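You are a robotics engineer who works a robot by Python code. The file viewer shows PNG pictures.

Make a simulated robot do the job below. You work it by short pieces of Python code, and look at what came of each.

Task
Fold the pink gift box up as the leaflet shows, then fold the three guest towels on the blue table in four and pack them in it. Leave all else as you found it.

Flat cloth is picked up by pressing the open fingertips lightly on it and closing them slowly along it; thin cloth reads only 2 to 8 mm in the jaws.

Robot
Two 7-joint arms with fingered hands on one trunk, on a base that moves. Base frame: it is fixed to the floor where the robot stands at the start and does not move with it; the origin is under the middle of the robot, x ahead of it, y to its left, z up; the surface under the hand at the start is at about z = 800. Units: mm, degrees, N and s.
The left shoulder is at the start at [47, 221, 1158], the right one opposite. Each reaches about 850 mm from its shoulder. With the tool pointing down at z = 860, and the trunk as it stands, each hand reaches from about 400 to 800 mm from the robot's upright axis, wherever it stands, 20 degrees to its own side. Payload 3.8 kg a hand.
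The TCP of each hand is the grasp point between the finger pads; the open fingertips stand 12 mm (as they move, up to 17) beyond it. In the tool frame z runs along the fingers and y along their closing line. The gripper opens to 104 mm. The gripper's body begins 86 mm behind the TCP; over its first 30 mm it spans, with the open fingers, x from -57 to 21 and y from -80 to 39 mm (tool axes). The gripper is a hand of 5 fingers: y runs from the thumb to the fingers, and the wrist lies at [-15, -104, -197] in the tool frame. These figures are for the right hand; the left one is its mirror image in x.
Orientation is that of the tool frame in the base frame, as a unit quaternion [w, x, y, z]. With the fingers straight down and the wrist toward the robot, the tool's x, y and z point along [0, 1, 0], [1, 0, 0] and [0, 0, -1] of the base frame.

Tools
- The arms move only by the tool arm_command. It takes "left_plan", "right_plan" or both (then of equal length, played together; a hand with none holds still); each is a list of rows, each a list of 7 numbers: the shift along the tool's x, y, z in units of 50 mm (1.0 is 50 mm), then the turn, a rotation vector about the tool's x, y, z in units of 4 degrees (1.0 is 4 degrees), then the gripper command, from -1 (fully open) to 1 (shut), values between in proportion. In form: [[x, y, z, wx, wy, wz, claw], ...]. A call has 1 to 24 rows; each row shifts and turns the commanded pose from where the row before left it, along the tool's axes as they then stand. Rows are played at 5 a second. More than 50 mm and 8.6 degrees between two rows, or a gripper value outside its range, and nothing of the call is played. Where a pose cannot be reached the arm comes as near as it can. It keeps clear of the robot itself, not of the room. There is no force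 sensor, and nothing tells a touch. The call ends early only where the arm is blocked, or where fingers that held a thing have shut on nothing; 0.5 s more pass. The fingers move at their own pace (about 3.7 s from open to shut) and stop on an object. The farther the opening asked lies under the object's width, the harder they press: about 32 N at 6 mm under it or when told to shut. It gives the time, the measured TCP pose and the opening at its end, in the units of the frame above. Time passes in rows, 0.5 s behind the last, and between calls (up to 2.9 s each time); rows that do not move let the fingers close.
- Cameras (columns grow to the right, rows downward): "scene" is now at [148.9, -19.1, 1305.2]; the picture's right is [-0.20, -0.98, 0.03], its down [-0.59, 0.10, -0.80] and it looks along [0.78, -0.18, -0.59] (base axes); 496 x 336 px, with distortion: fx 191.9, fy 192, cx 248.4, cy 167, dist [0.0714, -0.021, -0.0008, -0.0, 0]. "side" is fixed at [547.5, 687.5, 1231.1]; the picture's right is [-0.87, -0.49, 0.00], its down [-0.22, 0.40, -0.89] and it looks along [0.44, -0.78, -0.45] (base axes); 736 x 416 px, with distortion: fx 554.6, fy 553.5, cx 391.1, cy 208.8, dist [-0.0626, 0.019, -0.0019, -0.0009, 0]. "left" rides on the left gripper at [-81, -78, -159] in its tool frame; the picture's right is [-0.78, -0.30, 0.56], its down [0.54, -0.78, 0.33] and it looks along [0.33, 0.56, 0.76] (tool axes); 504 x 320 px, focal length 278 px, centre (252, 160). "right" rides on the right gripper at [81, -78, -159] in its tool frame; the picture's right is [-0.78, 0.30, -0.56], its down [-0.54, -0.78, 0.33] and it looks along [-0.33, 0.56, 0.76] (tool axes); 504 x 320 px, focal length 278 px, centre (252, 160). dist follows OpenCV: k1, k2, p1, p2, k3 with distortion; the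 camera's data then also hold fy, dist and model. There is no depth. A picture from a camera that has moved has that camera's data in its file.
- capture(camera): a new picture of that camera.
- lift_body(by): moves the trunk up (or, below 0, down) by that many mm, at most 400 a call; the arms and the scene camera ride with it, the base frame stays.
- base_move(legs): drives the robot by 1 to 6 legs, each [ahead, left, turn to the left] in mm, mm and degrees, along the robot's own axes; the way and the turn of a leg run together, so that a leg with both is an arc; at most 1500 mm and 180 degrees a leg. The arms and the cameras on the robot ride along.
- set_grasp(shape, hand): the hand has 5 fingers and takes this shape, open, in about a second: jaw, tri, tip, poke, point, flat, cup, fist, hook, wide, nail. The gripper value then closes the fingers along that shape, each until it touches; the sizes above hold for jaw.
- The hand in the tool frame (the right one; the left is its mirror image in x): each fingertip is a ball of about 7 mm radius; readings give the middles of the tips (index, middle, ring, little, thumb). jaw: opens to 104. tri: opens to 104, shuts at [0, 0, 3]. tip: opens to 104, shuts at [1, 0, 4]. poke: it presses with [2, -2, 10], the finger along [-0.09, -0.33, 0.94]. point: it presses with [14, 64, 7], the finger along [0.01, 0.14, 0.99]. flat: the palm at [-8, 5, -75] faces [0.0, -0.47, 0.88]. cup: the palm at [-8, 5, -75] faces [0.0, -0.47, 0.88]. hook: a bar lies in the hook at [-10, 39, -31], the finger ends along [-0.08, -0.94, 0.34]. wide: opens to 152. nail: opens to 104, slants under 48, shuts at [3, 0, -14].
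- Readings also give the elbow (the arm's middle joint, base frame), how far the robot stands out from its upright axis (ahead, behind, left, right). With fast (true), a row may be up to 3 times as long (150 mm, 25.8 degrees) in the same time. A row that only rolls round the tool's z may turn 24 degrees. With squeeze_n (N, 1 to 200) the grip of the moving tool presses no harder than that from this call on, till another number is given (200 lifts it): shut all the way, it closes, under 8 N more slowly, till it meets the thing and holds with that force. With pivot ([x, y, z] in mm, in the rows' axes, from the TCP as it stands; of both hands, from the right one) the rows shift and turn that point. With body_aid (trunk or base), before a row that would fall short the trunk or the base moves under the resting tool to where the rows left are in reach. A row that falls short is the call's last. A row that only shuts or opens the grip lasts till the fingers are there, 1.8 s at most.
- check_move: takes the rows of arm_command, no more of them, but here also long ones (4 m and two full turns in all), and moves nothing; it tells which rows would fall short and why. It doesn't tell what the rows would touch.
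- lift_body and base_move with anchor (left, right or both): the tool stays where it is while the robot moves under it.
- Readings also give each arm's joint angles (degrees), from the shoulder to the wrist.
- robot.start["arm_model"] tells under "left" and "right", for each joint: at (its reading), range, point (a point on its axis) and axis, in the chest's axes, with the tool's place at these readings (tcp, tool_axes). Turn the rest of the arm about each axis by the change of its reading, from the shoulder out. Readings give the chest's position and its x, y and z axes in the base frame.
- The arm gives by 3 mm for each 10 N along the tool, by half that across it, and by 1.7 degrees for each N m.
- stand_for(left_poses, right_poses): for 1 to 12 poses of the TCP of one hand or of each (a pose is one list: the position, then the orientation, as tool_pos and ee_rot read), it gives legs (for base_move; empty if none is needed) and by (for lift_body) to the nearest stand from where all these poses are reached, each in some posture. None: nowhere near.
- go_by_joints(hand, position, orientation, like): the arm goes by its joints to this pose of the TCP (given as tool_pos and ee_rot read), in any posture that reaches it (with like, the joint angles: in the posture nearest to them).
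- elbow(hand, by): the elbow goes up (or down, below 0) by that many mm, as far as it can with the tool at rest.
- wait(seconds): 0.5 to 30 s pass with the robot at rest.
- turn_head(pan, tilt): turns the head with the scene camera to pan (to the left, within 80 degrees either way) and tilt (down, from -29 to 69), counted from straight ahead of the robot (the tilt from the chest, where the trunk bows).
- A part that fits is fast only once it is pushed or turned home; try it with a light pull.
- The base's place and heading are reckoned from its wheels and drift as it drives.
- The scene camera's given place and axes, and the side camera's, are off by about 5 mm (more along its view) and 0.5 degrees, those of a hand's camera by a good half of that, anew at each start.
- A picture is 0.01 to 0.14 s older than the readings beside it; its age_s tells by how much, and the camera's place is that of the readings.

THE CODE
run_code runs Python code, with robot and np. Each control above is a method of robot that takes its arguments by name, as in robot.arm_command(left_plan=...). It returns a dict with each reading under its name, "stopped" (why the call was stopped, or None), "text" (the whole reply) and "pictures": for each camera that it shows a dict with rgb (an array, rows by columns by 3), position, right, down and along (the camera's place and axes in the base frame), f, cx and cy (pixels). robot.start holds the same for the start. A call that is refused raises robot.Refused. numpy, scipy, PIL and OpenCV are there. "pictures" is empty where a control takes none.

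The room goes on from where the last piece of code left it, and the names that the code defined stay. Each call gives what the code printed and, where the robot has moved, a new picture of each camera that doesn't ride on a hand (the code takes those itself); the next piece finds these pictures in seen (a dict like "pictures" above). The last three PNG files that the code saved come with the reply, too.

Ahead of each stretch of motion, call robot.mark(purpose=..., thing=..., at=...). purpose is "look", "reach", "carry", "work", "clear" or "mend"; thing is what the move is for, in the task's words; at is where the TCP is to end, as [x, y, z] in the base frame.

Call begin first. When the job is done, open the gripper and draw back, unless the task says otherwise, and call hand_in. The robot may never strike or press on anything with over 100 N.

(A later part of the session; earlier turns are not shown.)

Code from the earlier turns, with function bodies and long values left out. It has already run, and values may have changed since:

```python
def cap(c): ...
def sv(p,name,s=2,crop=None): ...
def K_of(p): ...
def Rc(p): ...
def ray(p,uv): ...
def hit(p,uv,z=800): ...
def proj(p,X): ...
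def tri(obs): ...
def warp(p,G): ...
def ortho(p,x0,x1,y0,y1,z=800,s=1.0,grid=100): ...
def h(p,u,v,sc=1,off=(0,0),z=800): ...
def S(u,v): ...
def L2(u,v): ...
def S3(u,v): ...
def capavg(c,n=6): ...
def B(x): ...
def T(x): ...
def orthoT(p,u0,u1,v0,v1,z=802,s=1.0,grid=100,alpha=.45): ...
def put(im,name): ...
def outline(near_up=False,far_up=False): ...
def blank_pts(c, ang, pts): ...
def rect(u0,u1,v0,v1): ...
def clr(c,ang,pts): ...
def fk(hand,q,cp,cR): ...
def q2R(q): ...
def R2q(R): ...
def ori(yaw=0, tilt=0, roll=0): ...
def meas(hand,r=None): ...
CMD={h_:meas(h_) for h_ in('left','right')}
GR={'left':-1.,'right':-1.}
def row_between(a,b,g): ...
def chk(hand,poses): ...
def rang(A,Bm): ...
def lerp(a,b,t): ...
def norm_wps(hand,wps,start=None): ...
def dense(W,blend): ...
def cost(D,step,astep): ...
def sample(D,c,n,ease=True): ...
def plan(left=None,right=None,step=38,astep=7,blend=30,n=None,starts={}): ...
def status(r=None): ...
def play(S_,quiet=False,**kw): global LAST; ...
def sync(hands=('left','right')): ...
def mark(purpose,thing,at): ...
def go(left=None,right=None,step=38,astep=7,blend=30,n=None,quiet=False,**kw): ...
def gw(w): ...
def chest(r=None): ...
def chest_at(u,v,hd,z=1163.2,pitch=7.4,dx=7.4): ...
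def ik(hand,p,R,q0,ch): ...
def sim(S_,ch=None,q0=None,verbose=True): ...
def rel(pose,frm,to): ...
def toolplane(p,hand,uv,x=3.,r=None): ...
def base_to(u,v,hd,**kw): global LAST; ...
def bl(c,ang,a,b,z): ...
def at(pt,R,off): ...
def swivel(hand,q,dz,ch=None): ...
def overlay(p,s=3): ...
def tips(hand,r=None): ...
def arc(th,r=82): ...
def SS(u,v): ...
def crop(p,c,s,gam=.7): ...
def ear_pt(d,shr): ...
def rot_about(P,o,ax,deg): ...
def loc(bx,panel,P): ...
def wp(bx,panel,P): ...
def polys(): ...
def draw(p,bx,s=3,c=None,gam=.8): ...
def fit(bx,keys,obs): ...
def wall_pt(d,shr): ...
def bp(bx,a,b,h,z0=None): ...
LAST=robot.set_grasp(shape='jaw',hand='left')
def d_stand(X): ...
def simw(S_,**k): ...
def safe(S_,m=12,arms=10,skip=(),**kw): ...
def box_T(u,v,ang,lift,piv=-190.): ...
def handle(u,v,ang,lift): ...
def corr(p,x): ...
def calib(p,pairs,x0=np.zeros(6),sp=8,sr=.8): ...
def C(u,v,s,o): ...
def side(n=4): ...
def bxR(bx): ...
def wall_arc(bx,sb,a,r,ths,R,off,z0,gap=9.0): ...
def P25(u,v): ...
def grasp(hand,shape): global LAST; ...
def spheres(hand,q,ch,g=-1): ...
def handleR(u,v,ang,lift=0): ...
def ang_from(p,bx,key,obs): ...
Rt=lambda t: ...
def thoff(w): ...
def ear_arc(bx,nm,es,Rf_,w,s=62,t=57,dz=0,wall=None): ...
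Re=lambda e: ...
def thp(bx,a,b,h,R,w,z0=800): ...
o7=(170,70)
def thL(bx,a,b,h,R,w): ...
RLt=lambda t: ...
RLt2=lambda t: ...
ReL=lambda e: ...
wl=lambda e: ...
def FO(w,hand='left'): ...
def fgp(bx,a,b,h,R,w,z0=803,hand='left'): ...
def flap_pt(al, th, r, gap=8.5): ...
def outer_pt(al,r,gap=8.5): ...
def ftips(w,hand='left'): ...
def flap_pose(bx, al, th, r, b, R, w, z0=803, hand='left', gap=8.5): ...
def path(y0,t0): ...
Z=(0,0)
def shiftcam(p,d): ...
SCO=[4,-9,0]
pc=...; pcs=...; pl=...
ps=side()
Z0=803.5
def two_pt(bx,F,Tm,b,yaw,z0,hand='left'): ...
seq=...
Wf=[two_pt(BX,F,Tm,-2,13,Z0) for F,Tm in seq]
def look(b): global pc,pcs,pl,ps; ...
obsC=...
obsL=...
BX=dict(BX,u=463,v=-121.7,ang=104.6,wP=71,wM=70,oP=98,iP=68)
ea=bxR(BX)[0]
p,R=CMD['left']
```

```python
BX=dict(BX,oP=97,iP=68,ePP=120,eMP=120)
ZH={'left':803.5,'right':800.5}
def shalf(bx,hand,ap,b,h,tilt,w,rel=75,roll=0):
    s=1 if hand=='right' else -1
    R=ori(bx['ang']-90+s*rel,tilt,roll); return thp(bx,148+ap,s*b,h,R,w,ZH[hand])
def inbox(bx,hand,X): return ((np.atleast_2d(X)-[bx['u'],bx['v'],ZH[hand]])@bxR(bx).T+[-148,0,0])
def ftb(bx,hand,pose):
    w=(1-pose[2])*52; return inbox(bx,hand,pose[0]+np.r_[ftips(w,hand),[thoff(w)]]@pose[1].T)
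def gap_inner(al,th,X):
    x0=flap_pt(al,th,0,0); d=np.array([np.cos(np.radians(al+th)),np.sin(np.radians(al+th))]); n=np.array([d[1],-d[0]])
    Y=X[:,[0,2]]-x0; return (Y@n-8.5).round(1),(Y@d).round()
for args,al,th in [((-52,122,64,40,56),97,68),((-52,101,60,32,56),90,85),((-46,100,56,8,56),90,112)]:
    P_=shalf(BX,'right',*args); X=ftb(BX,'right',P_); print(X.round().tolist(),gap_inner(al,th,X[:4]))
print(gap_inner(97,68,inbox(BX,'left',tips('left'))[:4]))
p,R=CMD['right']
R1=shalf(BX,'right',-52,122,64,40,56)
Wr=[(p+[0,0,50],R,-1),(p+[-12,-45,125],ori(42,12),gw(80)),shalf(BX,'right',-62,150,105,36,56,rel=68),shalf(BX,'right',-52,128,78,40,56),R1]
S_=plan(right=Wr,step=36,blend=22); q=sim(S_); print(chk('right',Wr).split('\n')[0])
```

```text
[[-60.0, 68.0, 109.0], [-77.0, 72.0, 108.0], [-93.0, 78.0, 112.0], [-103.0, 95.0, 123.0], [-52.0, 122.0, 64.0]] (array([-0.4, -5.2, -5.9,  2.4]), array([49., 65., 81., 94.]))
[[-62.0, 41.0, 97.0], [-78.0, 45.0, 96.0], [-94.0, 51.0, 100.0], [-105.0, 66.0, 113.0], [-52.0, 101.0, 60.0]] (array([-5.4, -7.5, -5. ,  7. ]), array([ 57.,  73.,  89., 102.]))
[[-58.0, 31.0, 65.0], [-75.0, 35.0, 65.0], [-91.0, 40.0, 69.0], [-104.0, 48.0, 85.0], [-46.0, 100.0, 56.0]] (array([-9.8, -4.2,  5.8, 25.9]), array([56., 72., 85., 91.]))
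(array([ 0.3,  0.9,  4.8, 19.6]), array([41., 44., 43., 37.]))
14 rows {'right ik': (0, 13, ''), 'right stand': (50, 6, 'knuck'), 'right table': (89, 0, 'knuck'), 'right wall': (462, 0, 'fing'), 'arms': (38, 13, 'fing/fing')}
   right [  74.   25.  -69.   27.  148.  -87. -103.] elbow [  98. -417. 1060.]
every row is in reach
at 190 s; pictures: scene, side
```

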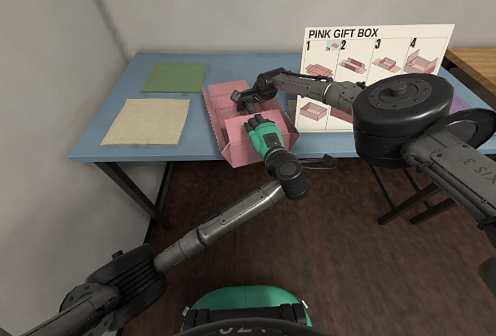

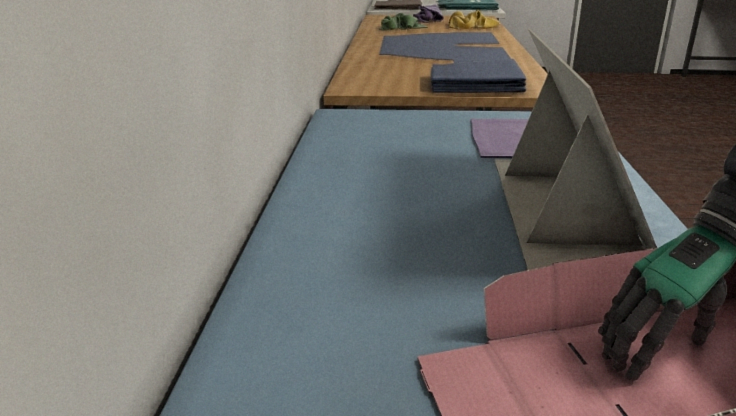

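```python
R1=shalf(BX,'right',-40,122,64,40,56,rel=66); X=ftb(BX,'right',R1); print(X.round().tolist(),gap_inner(97,68,X[:4]))
Wr=[(p+[0,0,50],R,-1),(p+[-12,-45,125],ori(42,12),gw(56)),shalf(BX,'right',-50,152,105,36,56,rel=62),shalf(BX,'right',-40,131,84,40,56,rel=66)]
mark('reach','pink gift box, right long wall and inner wall',R1[0])
safe(plan(right=Wr,step=36,blend=22,n=14),quiet=True)
safe(plan(right=[R1],step=8))
look(BX); pr=cap('right'); put(draw(pr,BX,3),'b.png'); print(inbox(BX,'right',tips('right')).round(),LAST['right_fingertips'])
```

```text
[[-57.0, 70.0, 109.0], [-72.0, 76.0, 108.0], [-87.0, 85.0, 112.0], [-95.0, 103.0, 123.0], [-40.0, 122.0, 64.0]] (array([ 0.6, -4. , -4.4,  4.6]), array([45., 60., 75., 86.]))
{}
NOTE ["right joints allow a turn about the tool's z of: [60.0, -30.0]"]
{}
NOTE ["right joints allow a turn about the tool's z of: [60.0, -30.0]"]
left tcp [ 330.5 -163.7  880.5] err [1.3 0.7 0.1] 0.6 w 90.4 elb [-12.  94. 904.] q [34, -1, -61, 94, 133, 84, -110]
right tcp [ 392.7 -243.2  890.8] err [-0.7 -1.1  1.3] 0.1 w 56.6 elb [  50. -480. 1030.] q [62, 39, -55, 56, 141, -69, -93]
[[-53.  14. 106.]
 [-54.  -2. 105.]
 [-54. -19. 110.]
 [-44. -34. 123.]
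 [ 32.   6.  43.]]
[[-56.  71. 109.]
 [-72.  78. 110.]
 [-85.  87. 114.]
 [-96.  97. 124.]
 [-39. 123.  65.]] [[5.8, 34.8, 4.3], [-11.3, 35.0, 4.1], [-27.3, 35.4, -0.8], [-41.7, 38.2, -11.5], [0.2, -36.1, 3.1]]
at 194 s; pictures: scene, side, a.png, c.png, b.png
```

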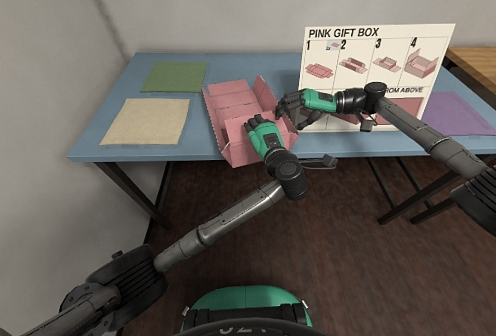

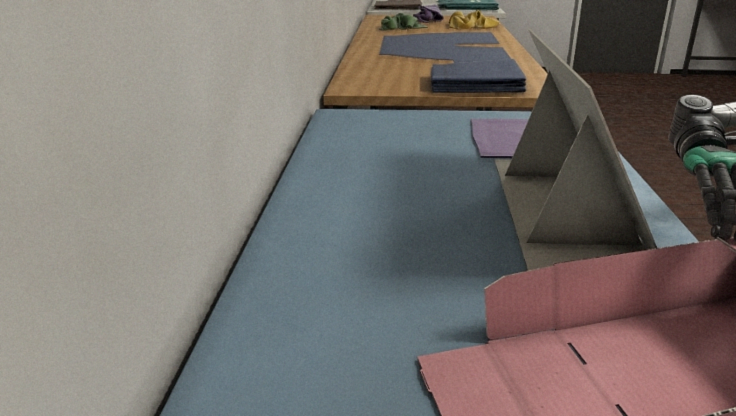

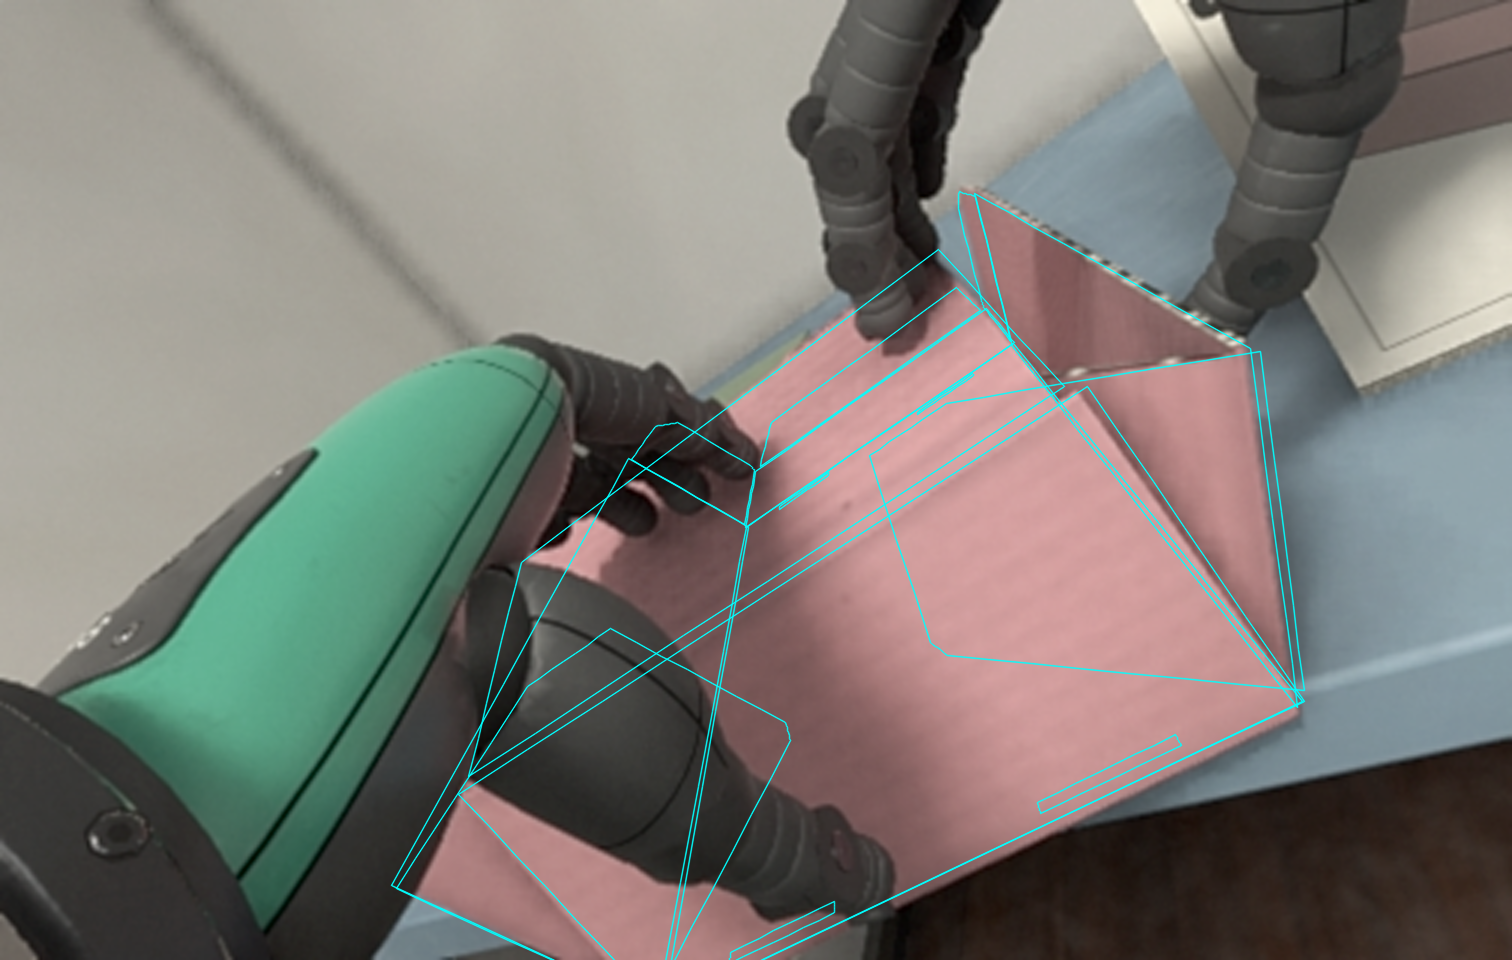

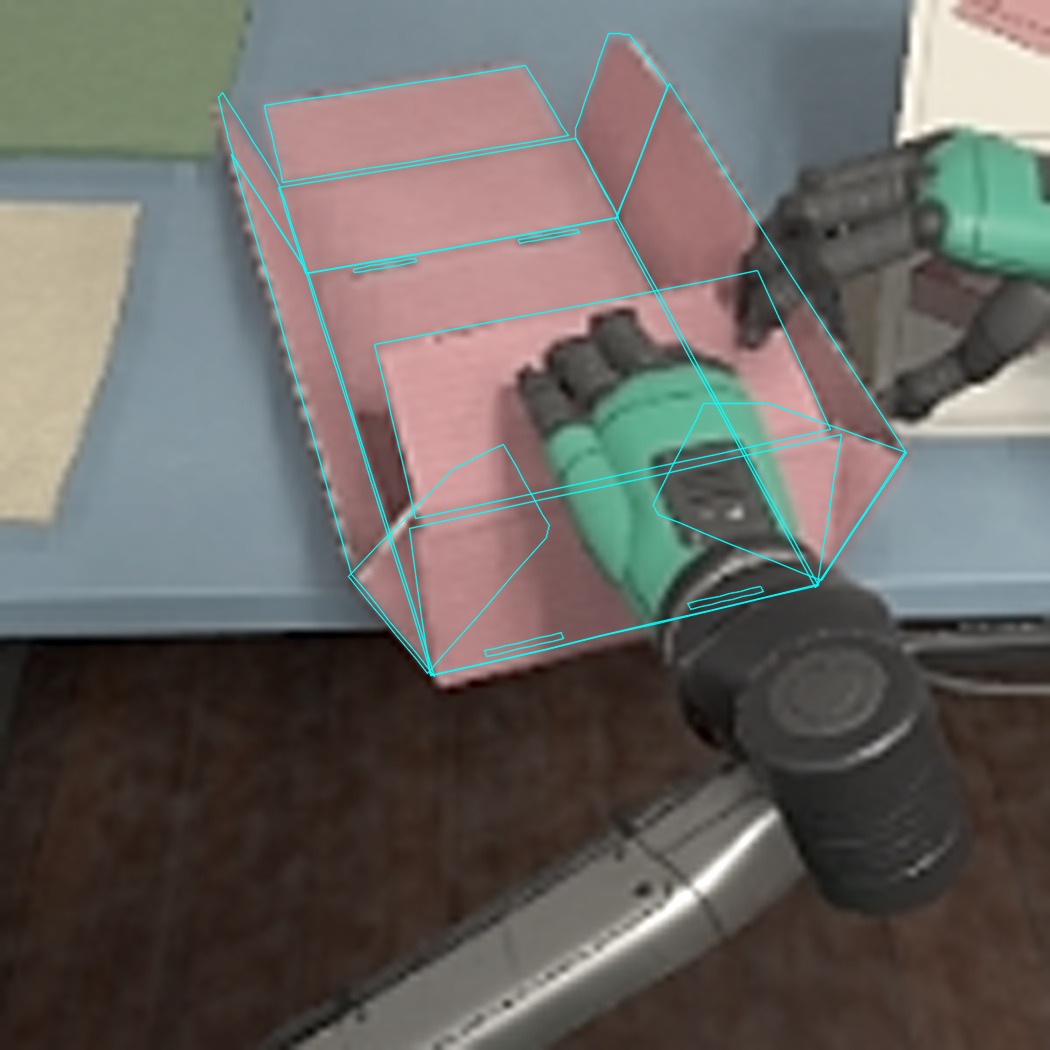

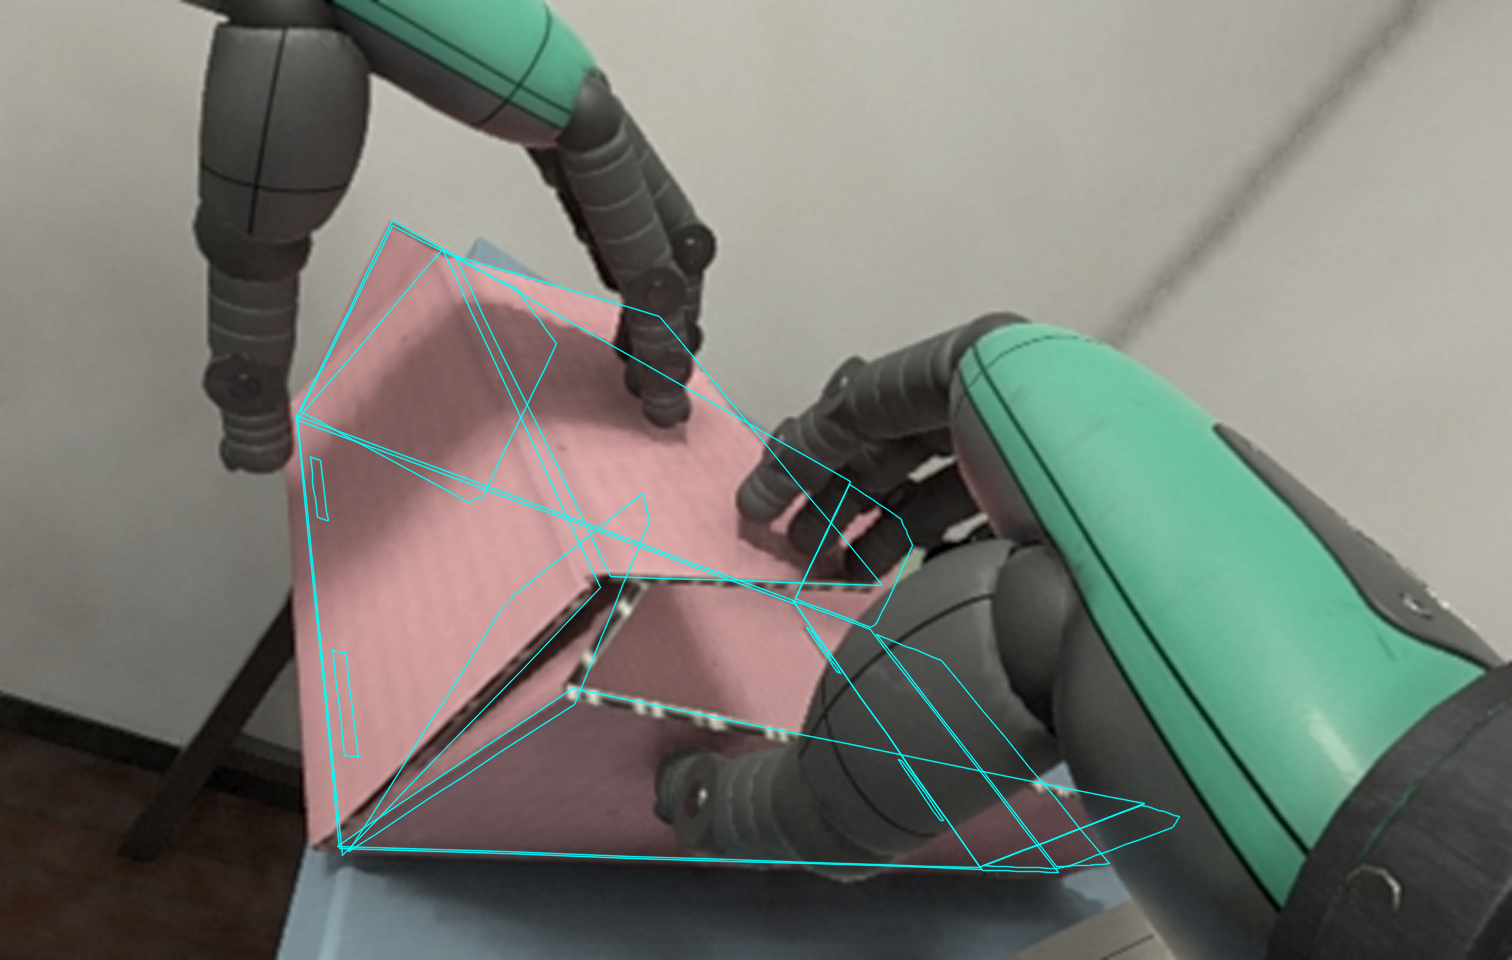

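```python
L1=shalf(BX,'left',-40,122,65,40,56,rel=70)
Wl=[shalf(BX,'left',42,30,72,40,85,rel=12),shalf(BX,'left',14,138,100,40,56,rel=50),shalf(BX,'left',-38,133,86,40,56,rel=70)]
t=chk('left',Wl+[L1]).split('\n')[0]; print(t)
if 'every' in t:
    mark('reach','pink gift box, left long wall and inner wall',L1[0])
    safe(plan(left=Wl,step=34,blend=22),quiet=True)
    safe(plan(left=[L1],step=8))
    look(BX); pr=cap('right'); put(draw(pr,BX,2),'b.png')
```

```text
every row is in reach
{}
NOTE ["left joints allow a turn about the tool's z of: [170.0, -40.0]"]
{}
NOTE ["left joints allow a turn about the tool's z of: [170.0, -40.0]"]
left tcp [341.7 -50.6 894.9] err [-0.3  1.   1.4] 0.3 w 56.6 elb [   5.  349. 1054.] q [62, 55, -77, 104, 139, -7, -74]
right tcp [ 392.5 -242.5  890.7] err [-0.9 -0.5  1.2] 0.4 w 54.9 elb [  50. -480. 1029.] q [62, 39, -55, 56, 141, -69, -93]
[[ -53.  -70.  111.]
 [ -68.  -75.  110.]
 [ -83.  -82.  115.]
 [ -97.  -94.  125.]
 [ -39. -124.   65.]]
at 200 s; pictures: scene, side, a.png, c.png, b.png
```

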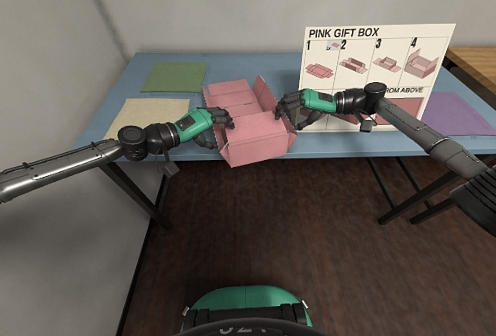

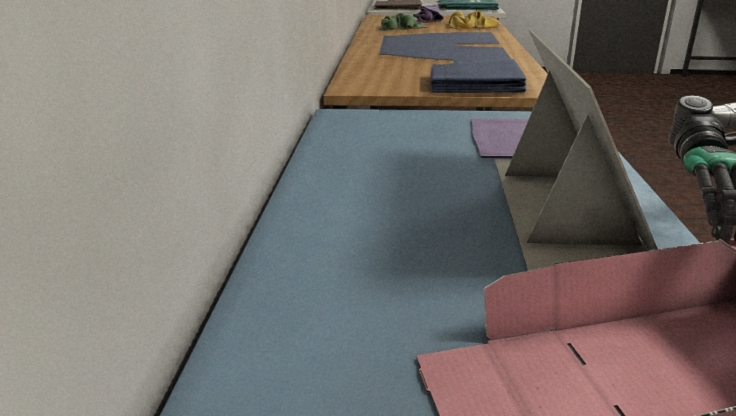

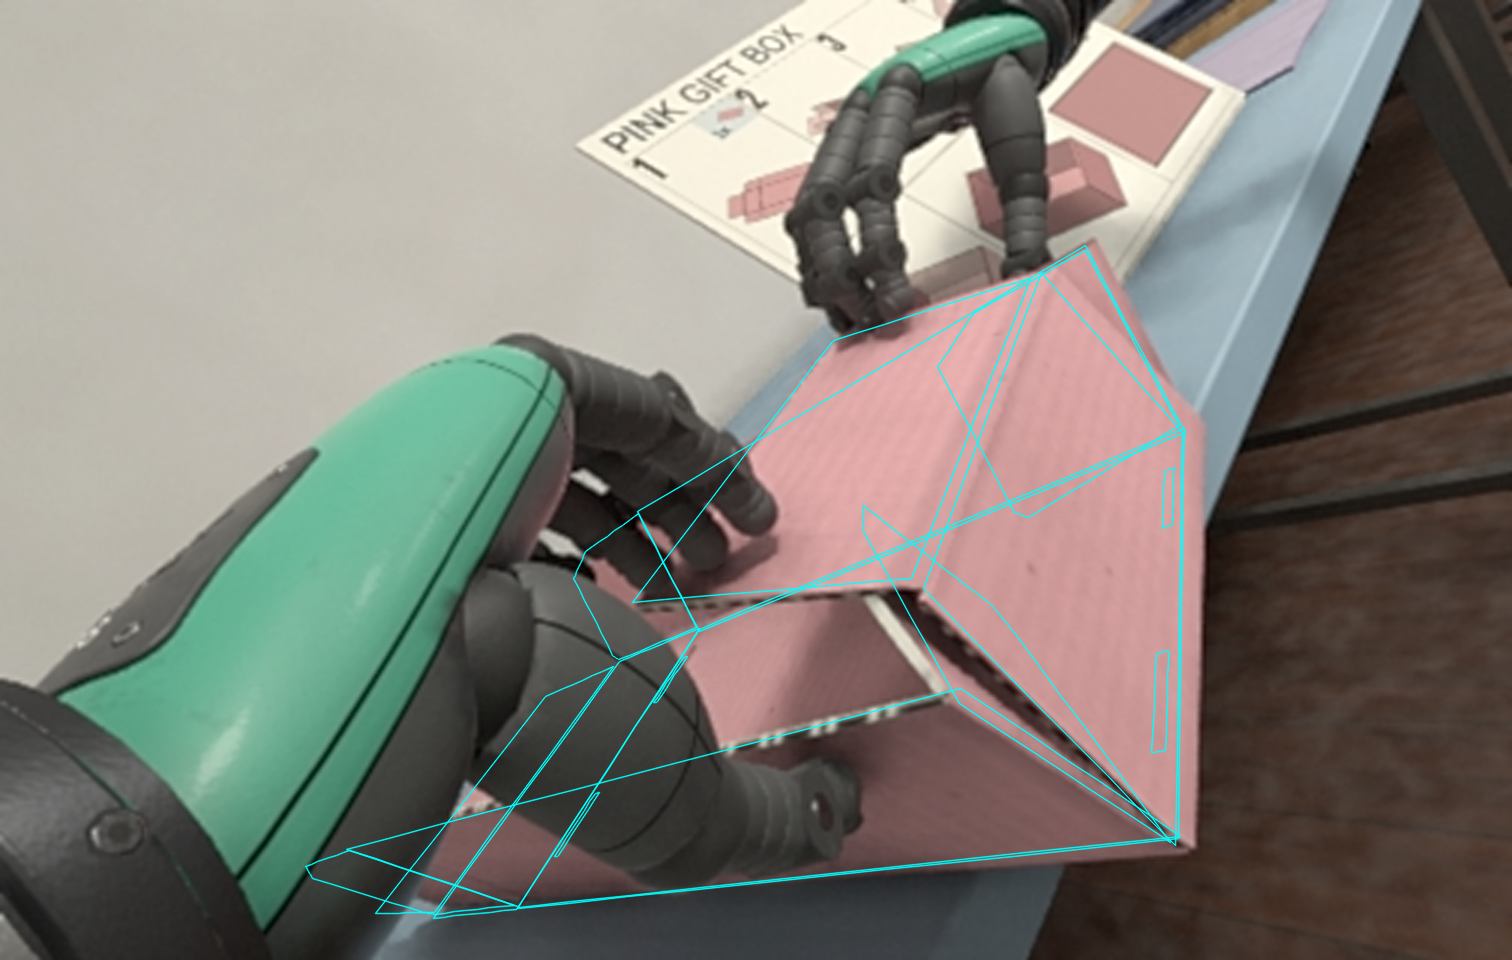

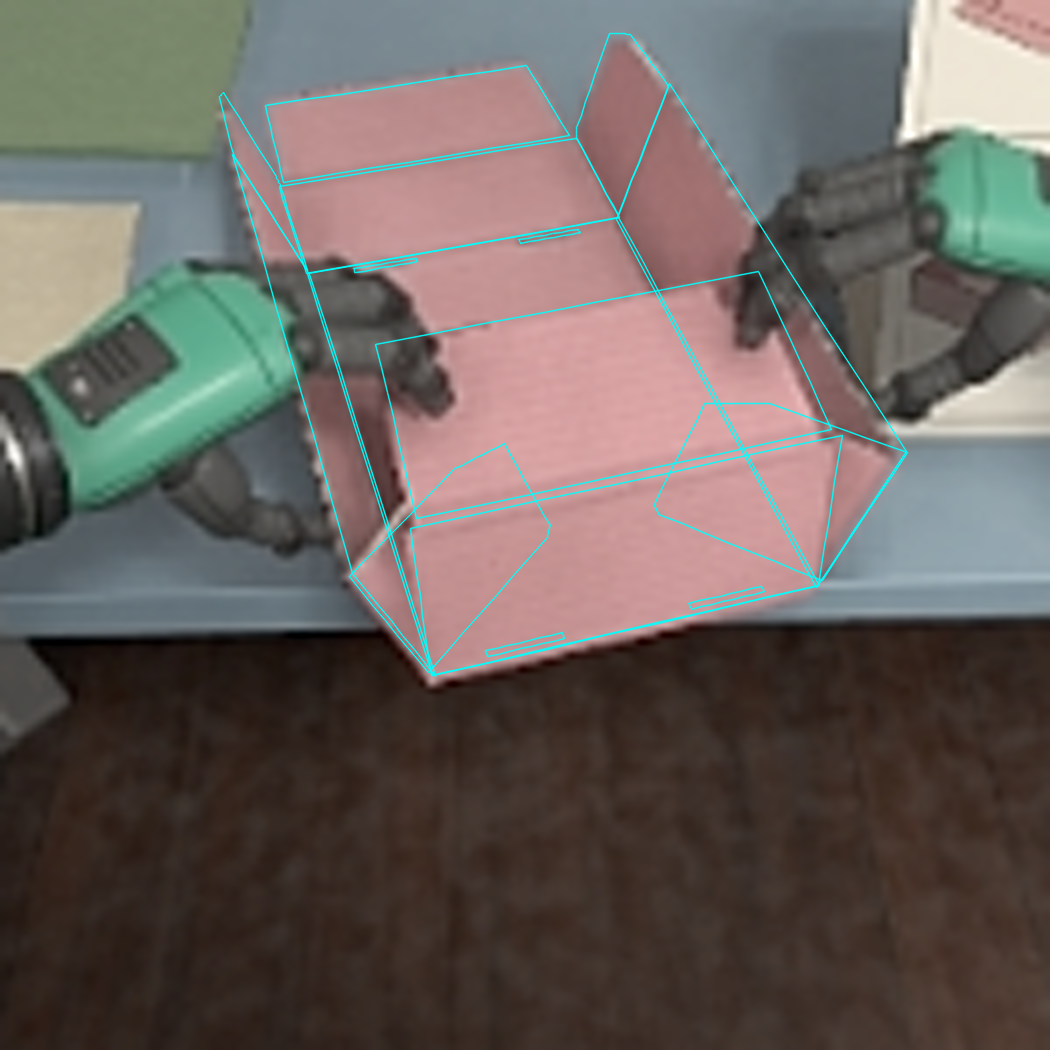

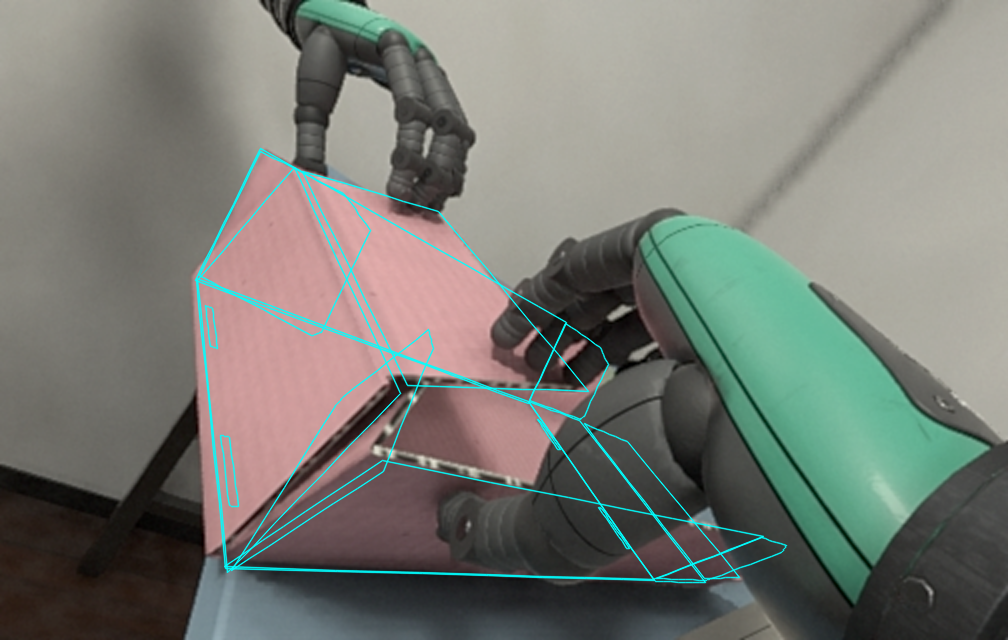

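```python
BX=dict(BX,v=BX['v']+2)
R2=shalf(BX,'right',-35,108,63,38,56,rel=68); L2=shalf(BX,'left',-35,108,63,38,56,rel=70)
mark('work','pink gift box, long walls',R2[0])
safe(plan(left=[L2],right=[R2],step=4))
b=dict(BX,wP=84,wM=84,oP=91,iP=75,ePP=100,eMP=100)
look(b); pr=cap('right'); put(draw(pr,b,3),'b.png')
```

```text
{}
NOTE ["left joints allow a turn about the tool's z of: [170.0, -40.0]", "right joints allow a turn about the tool's z of: [50.0, -40.0]"]
left tcp [340.7 -65.  891.5] err [-0.6  0.1  0.9] 0.2 w 55.6 elb [  21.  344. 1071.] q [71, 54, -87, 104, 138, -3, -69]
right tcp [ 383.5 -227.2  888. ] err [-0.7 -0.4  0.4] 0.2 w 51.7 elb [  50. -479. 1029.] q [62, 39, -56, 59, 139, -68, -91]
[[ -48.  -54.  106.]
 [ -63.  -59.  106.]
 [ -78.  -66.  110.]
 [ -92.  -78.  121.]
 [ -33. -108.   64.]]
at 202 s; pictures: scene, side, a.png, c.png, b.png
```

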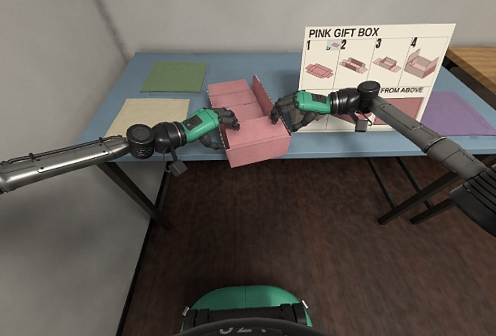

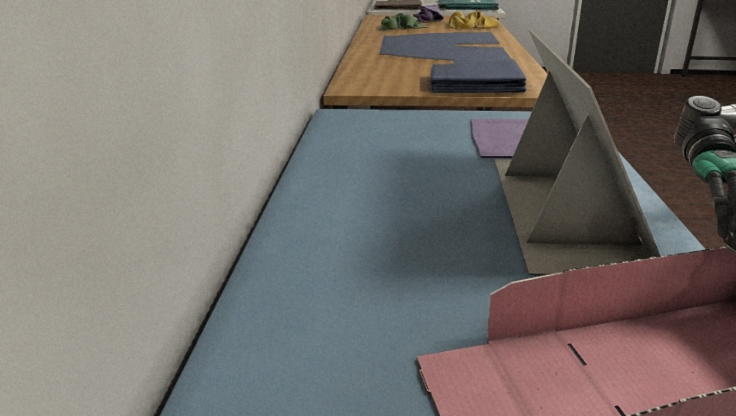

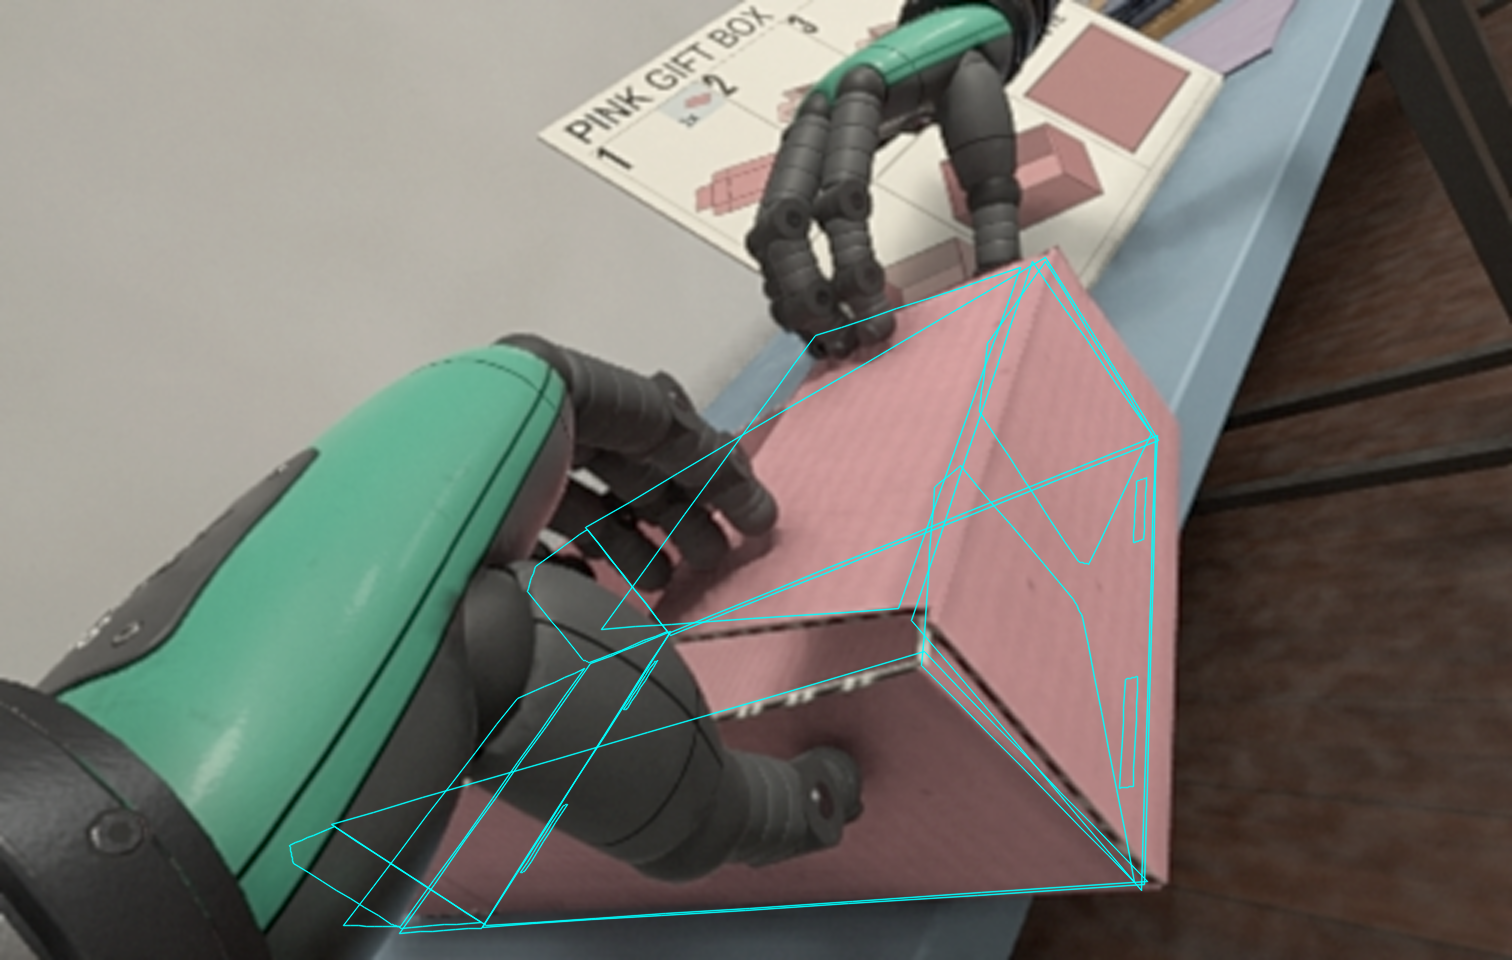

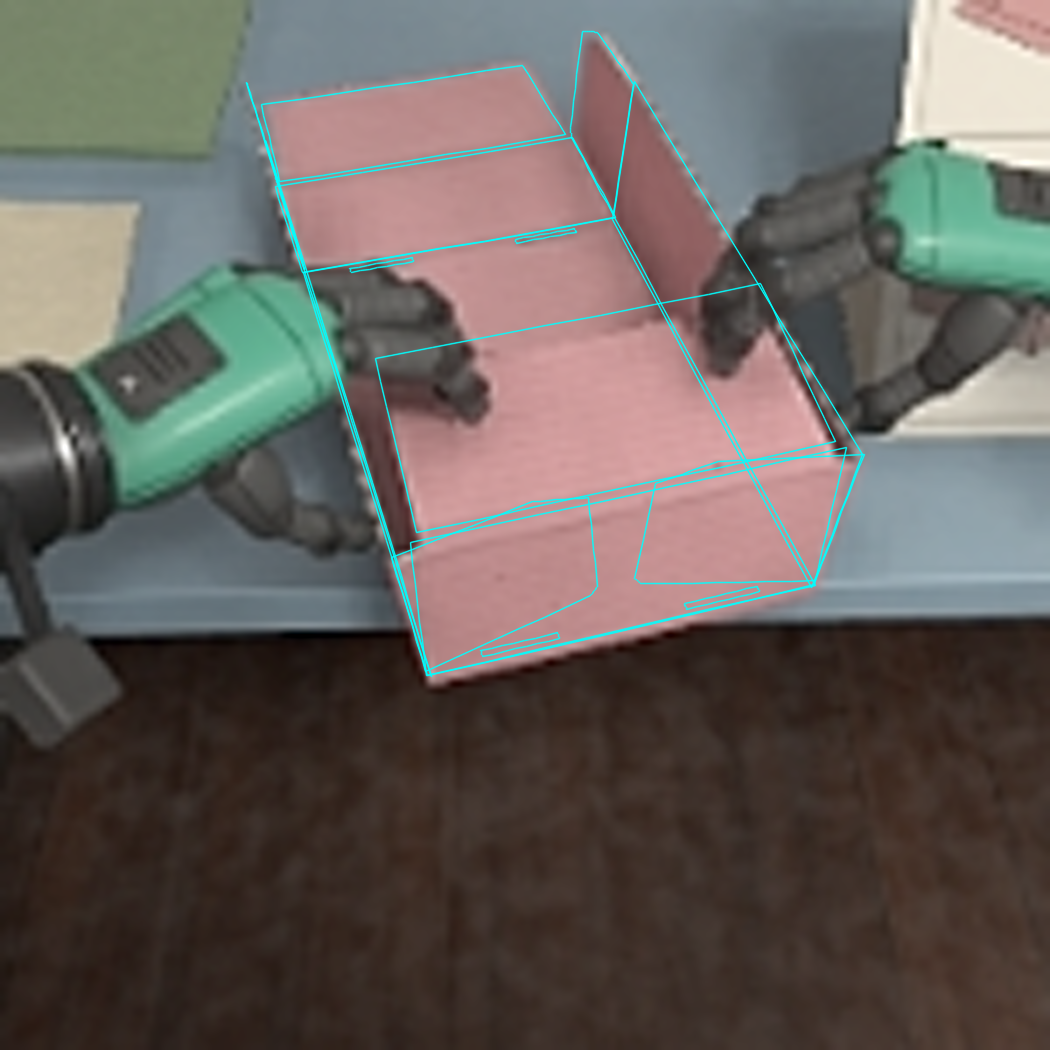

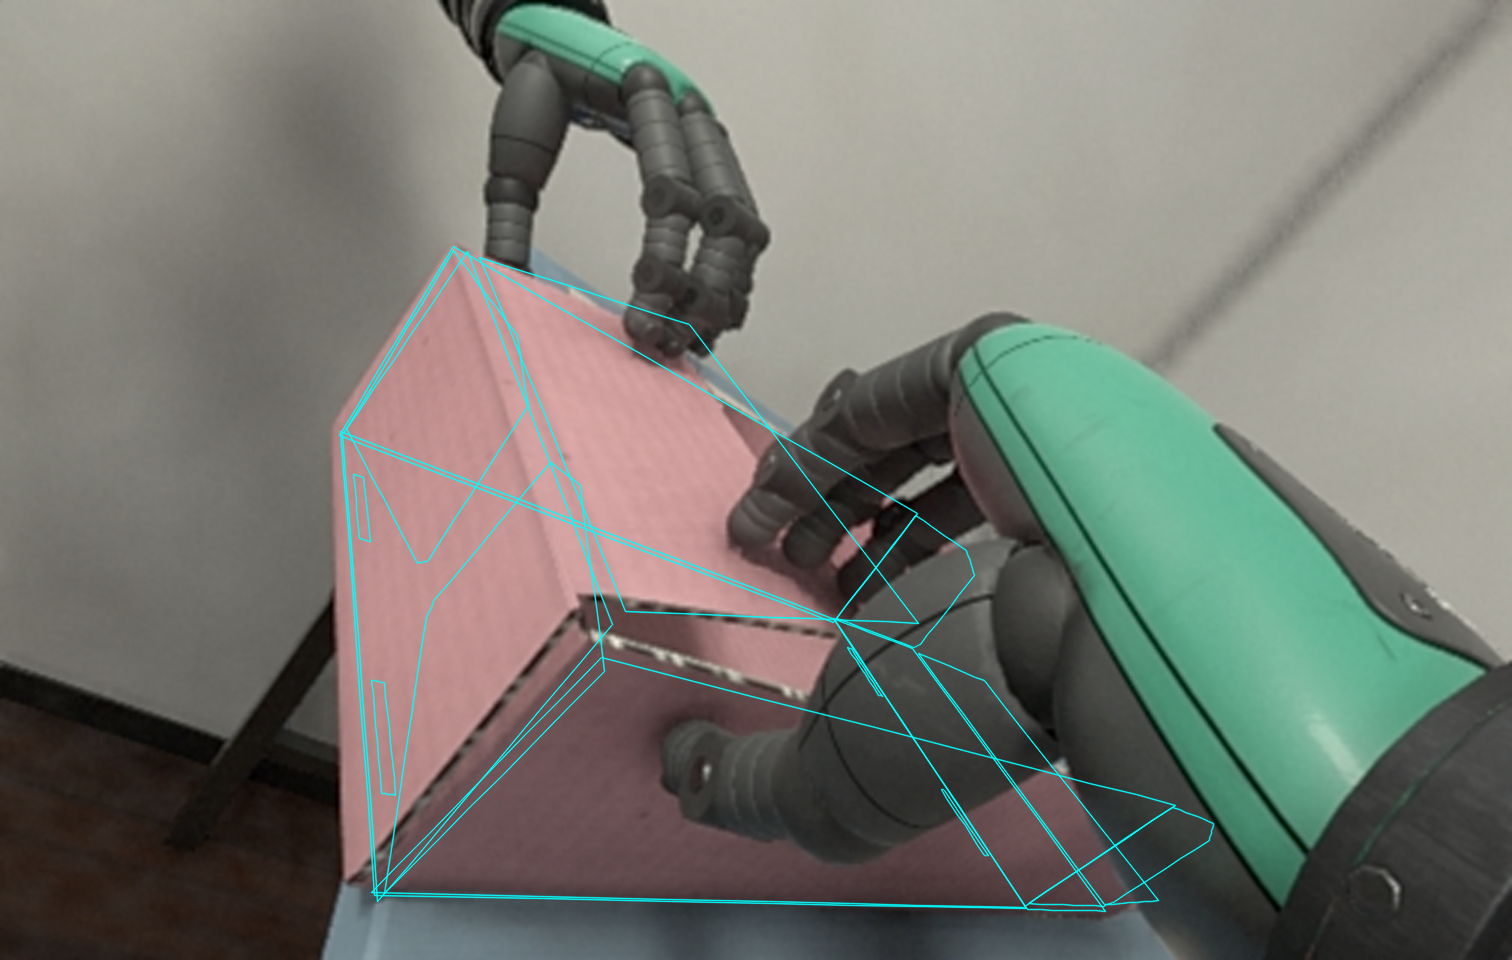

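```python
Wr=[shalf(BX,'right',a_,b_,h_,t_,56,rel=68) for a_,b_,h_,t_ in[(-37,101.5,60,31),(-40,100.5,57,18),(-39,100.5,55,7)]]
Wl=[shalf(BX,'left',a_,b_,h_,t_,56,rel=69) for a_,b_,h_,t_ in[(-37,101.5,60,31),(-40,100.5,57,18),(-39,100.5,55,7)]]
print(ftb(BX,'right',Wr[-1]).round().tolist())
t=chk('left',Wl).split('\n')[0]+chk('right',Wr).split('\n')[0]; print(t)
if t.count('every')==2:
    mark('work','pink gift box, near inner wall',Wr[-1][0])
    safe(plan(left=Wl,right=Wr,step=7,astep=4,blend=3),arms=6)
    b=dict(BX,wP=90,wM=90,oP=90,iP=119,ePP=90,eMP=90,u=BX['u']-4.8,v=BX['v']-1.3)
    look(b); pr=cap('right'); put(draw(pr,b,3),'b.png')
```

```text
[[-60.0, 33.0, 63.0], [-76.0, 40.0, 62.0], [-91.0, 46.0, 67.0], [-103.0, 56.0, 83.0], [-39.0, 101.0, 55.0]]
every row is in reachevery row is in reach
{}
NOTE ["left joints allow a turn about the tool's z of: [100.0, 0.0]", "right joints allow a turn about the tool's z of: [210.0, -40.0]"]
left tcp [352.  -76.8 866.8] err [-0.4  1.4  1.1] 0.4 w 56.8 elb [ 107.  217. 1255.] q [122, 22, -143, 94, 143, -6, -28]
right tcp [ 387.3 -210.4  864.9] err [-0.  -0.5  2.2] 0.2 w 45.6 elb [  83. -464. 1080.] q [77, 36, -75, 65, 114, -64, -66]
[[ -64.  -35.   64.]
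 [ -78.  -40.   63.]
 [ -94.  -45.   68.]
 [-110.  -51.   80.]
 [ -43. -104.   56.]]
at 204 s; pictures: scene, side, a.png, c.png, b.png
```

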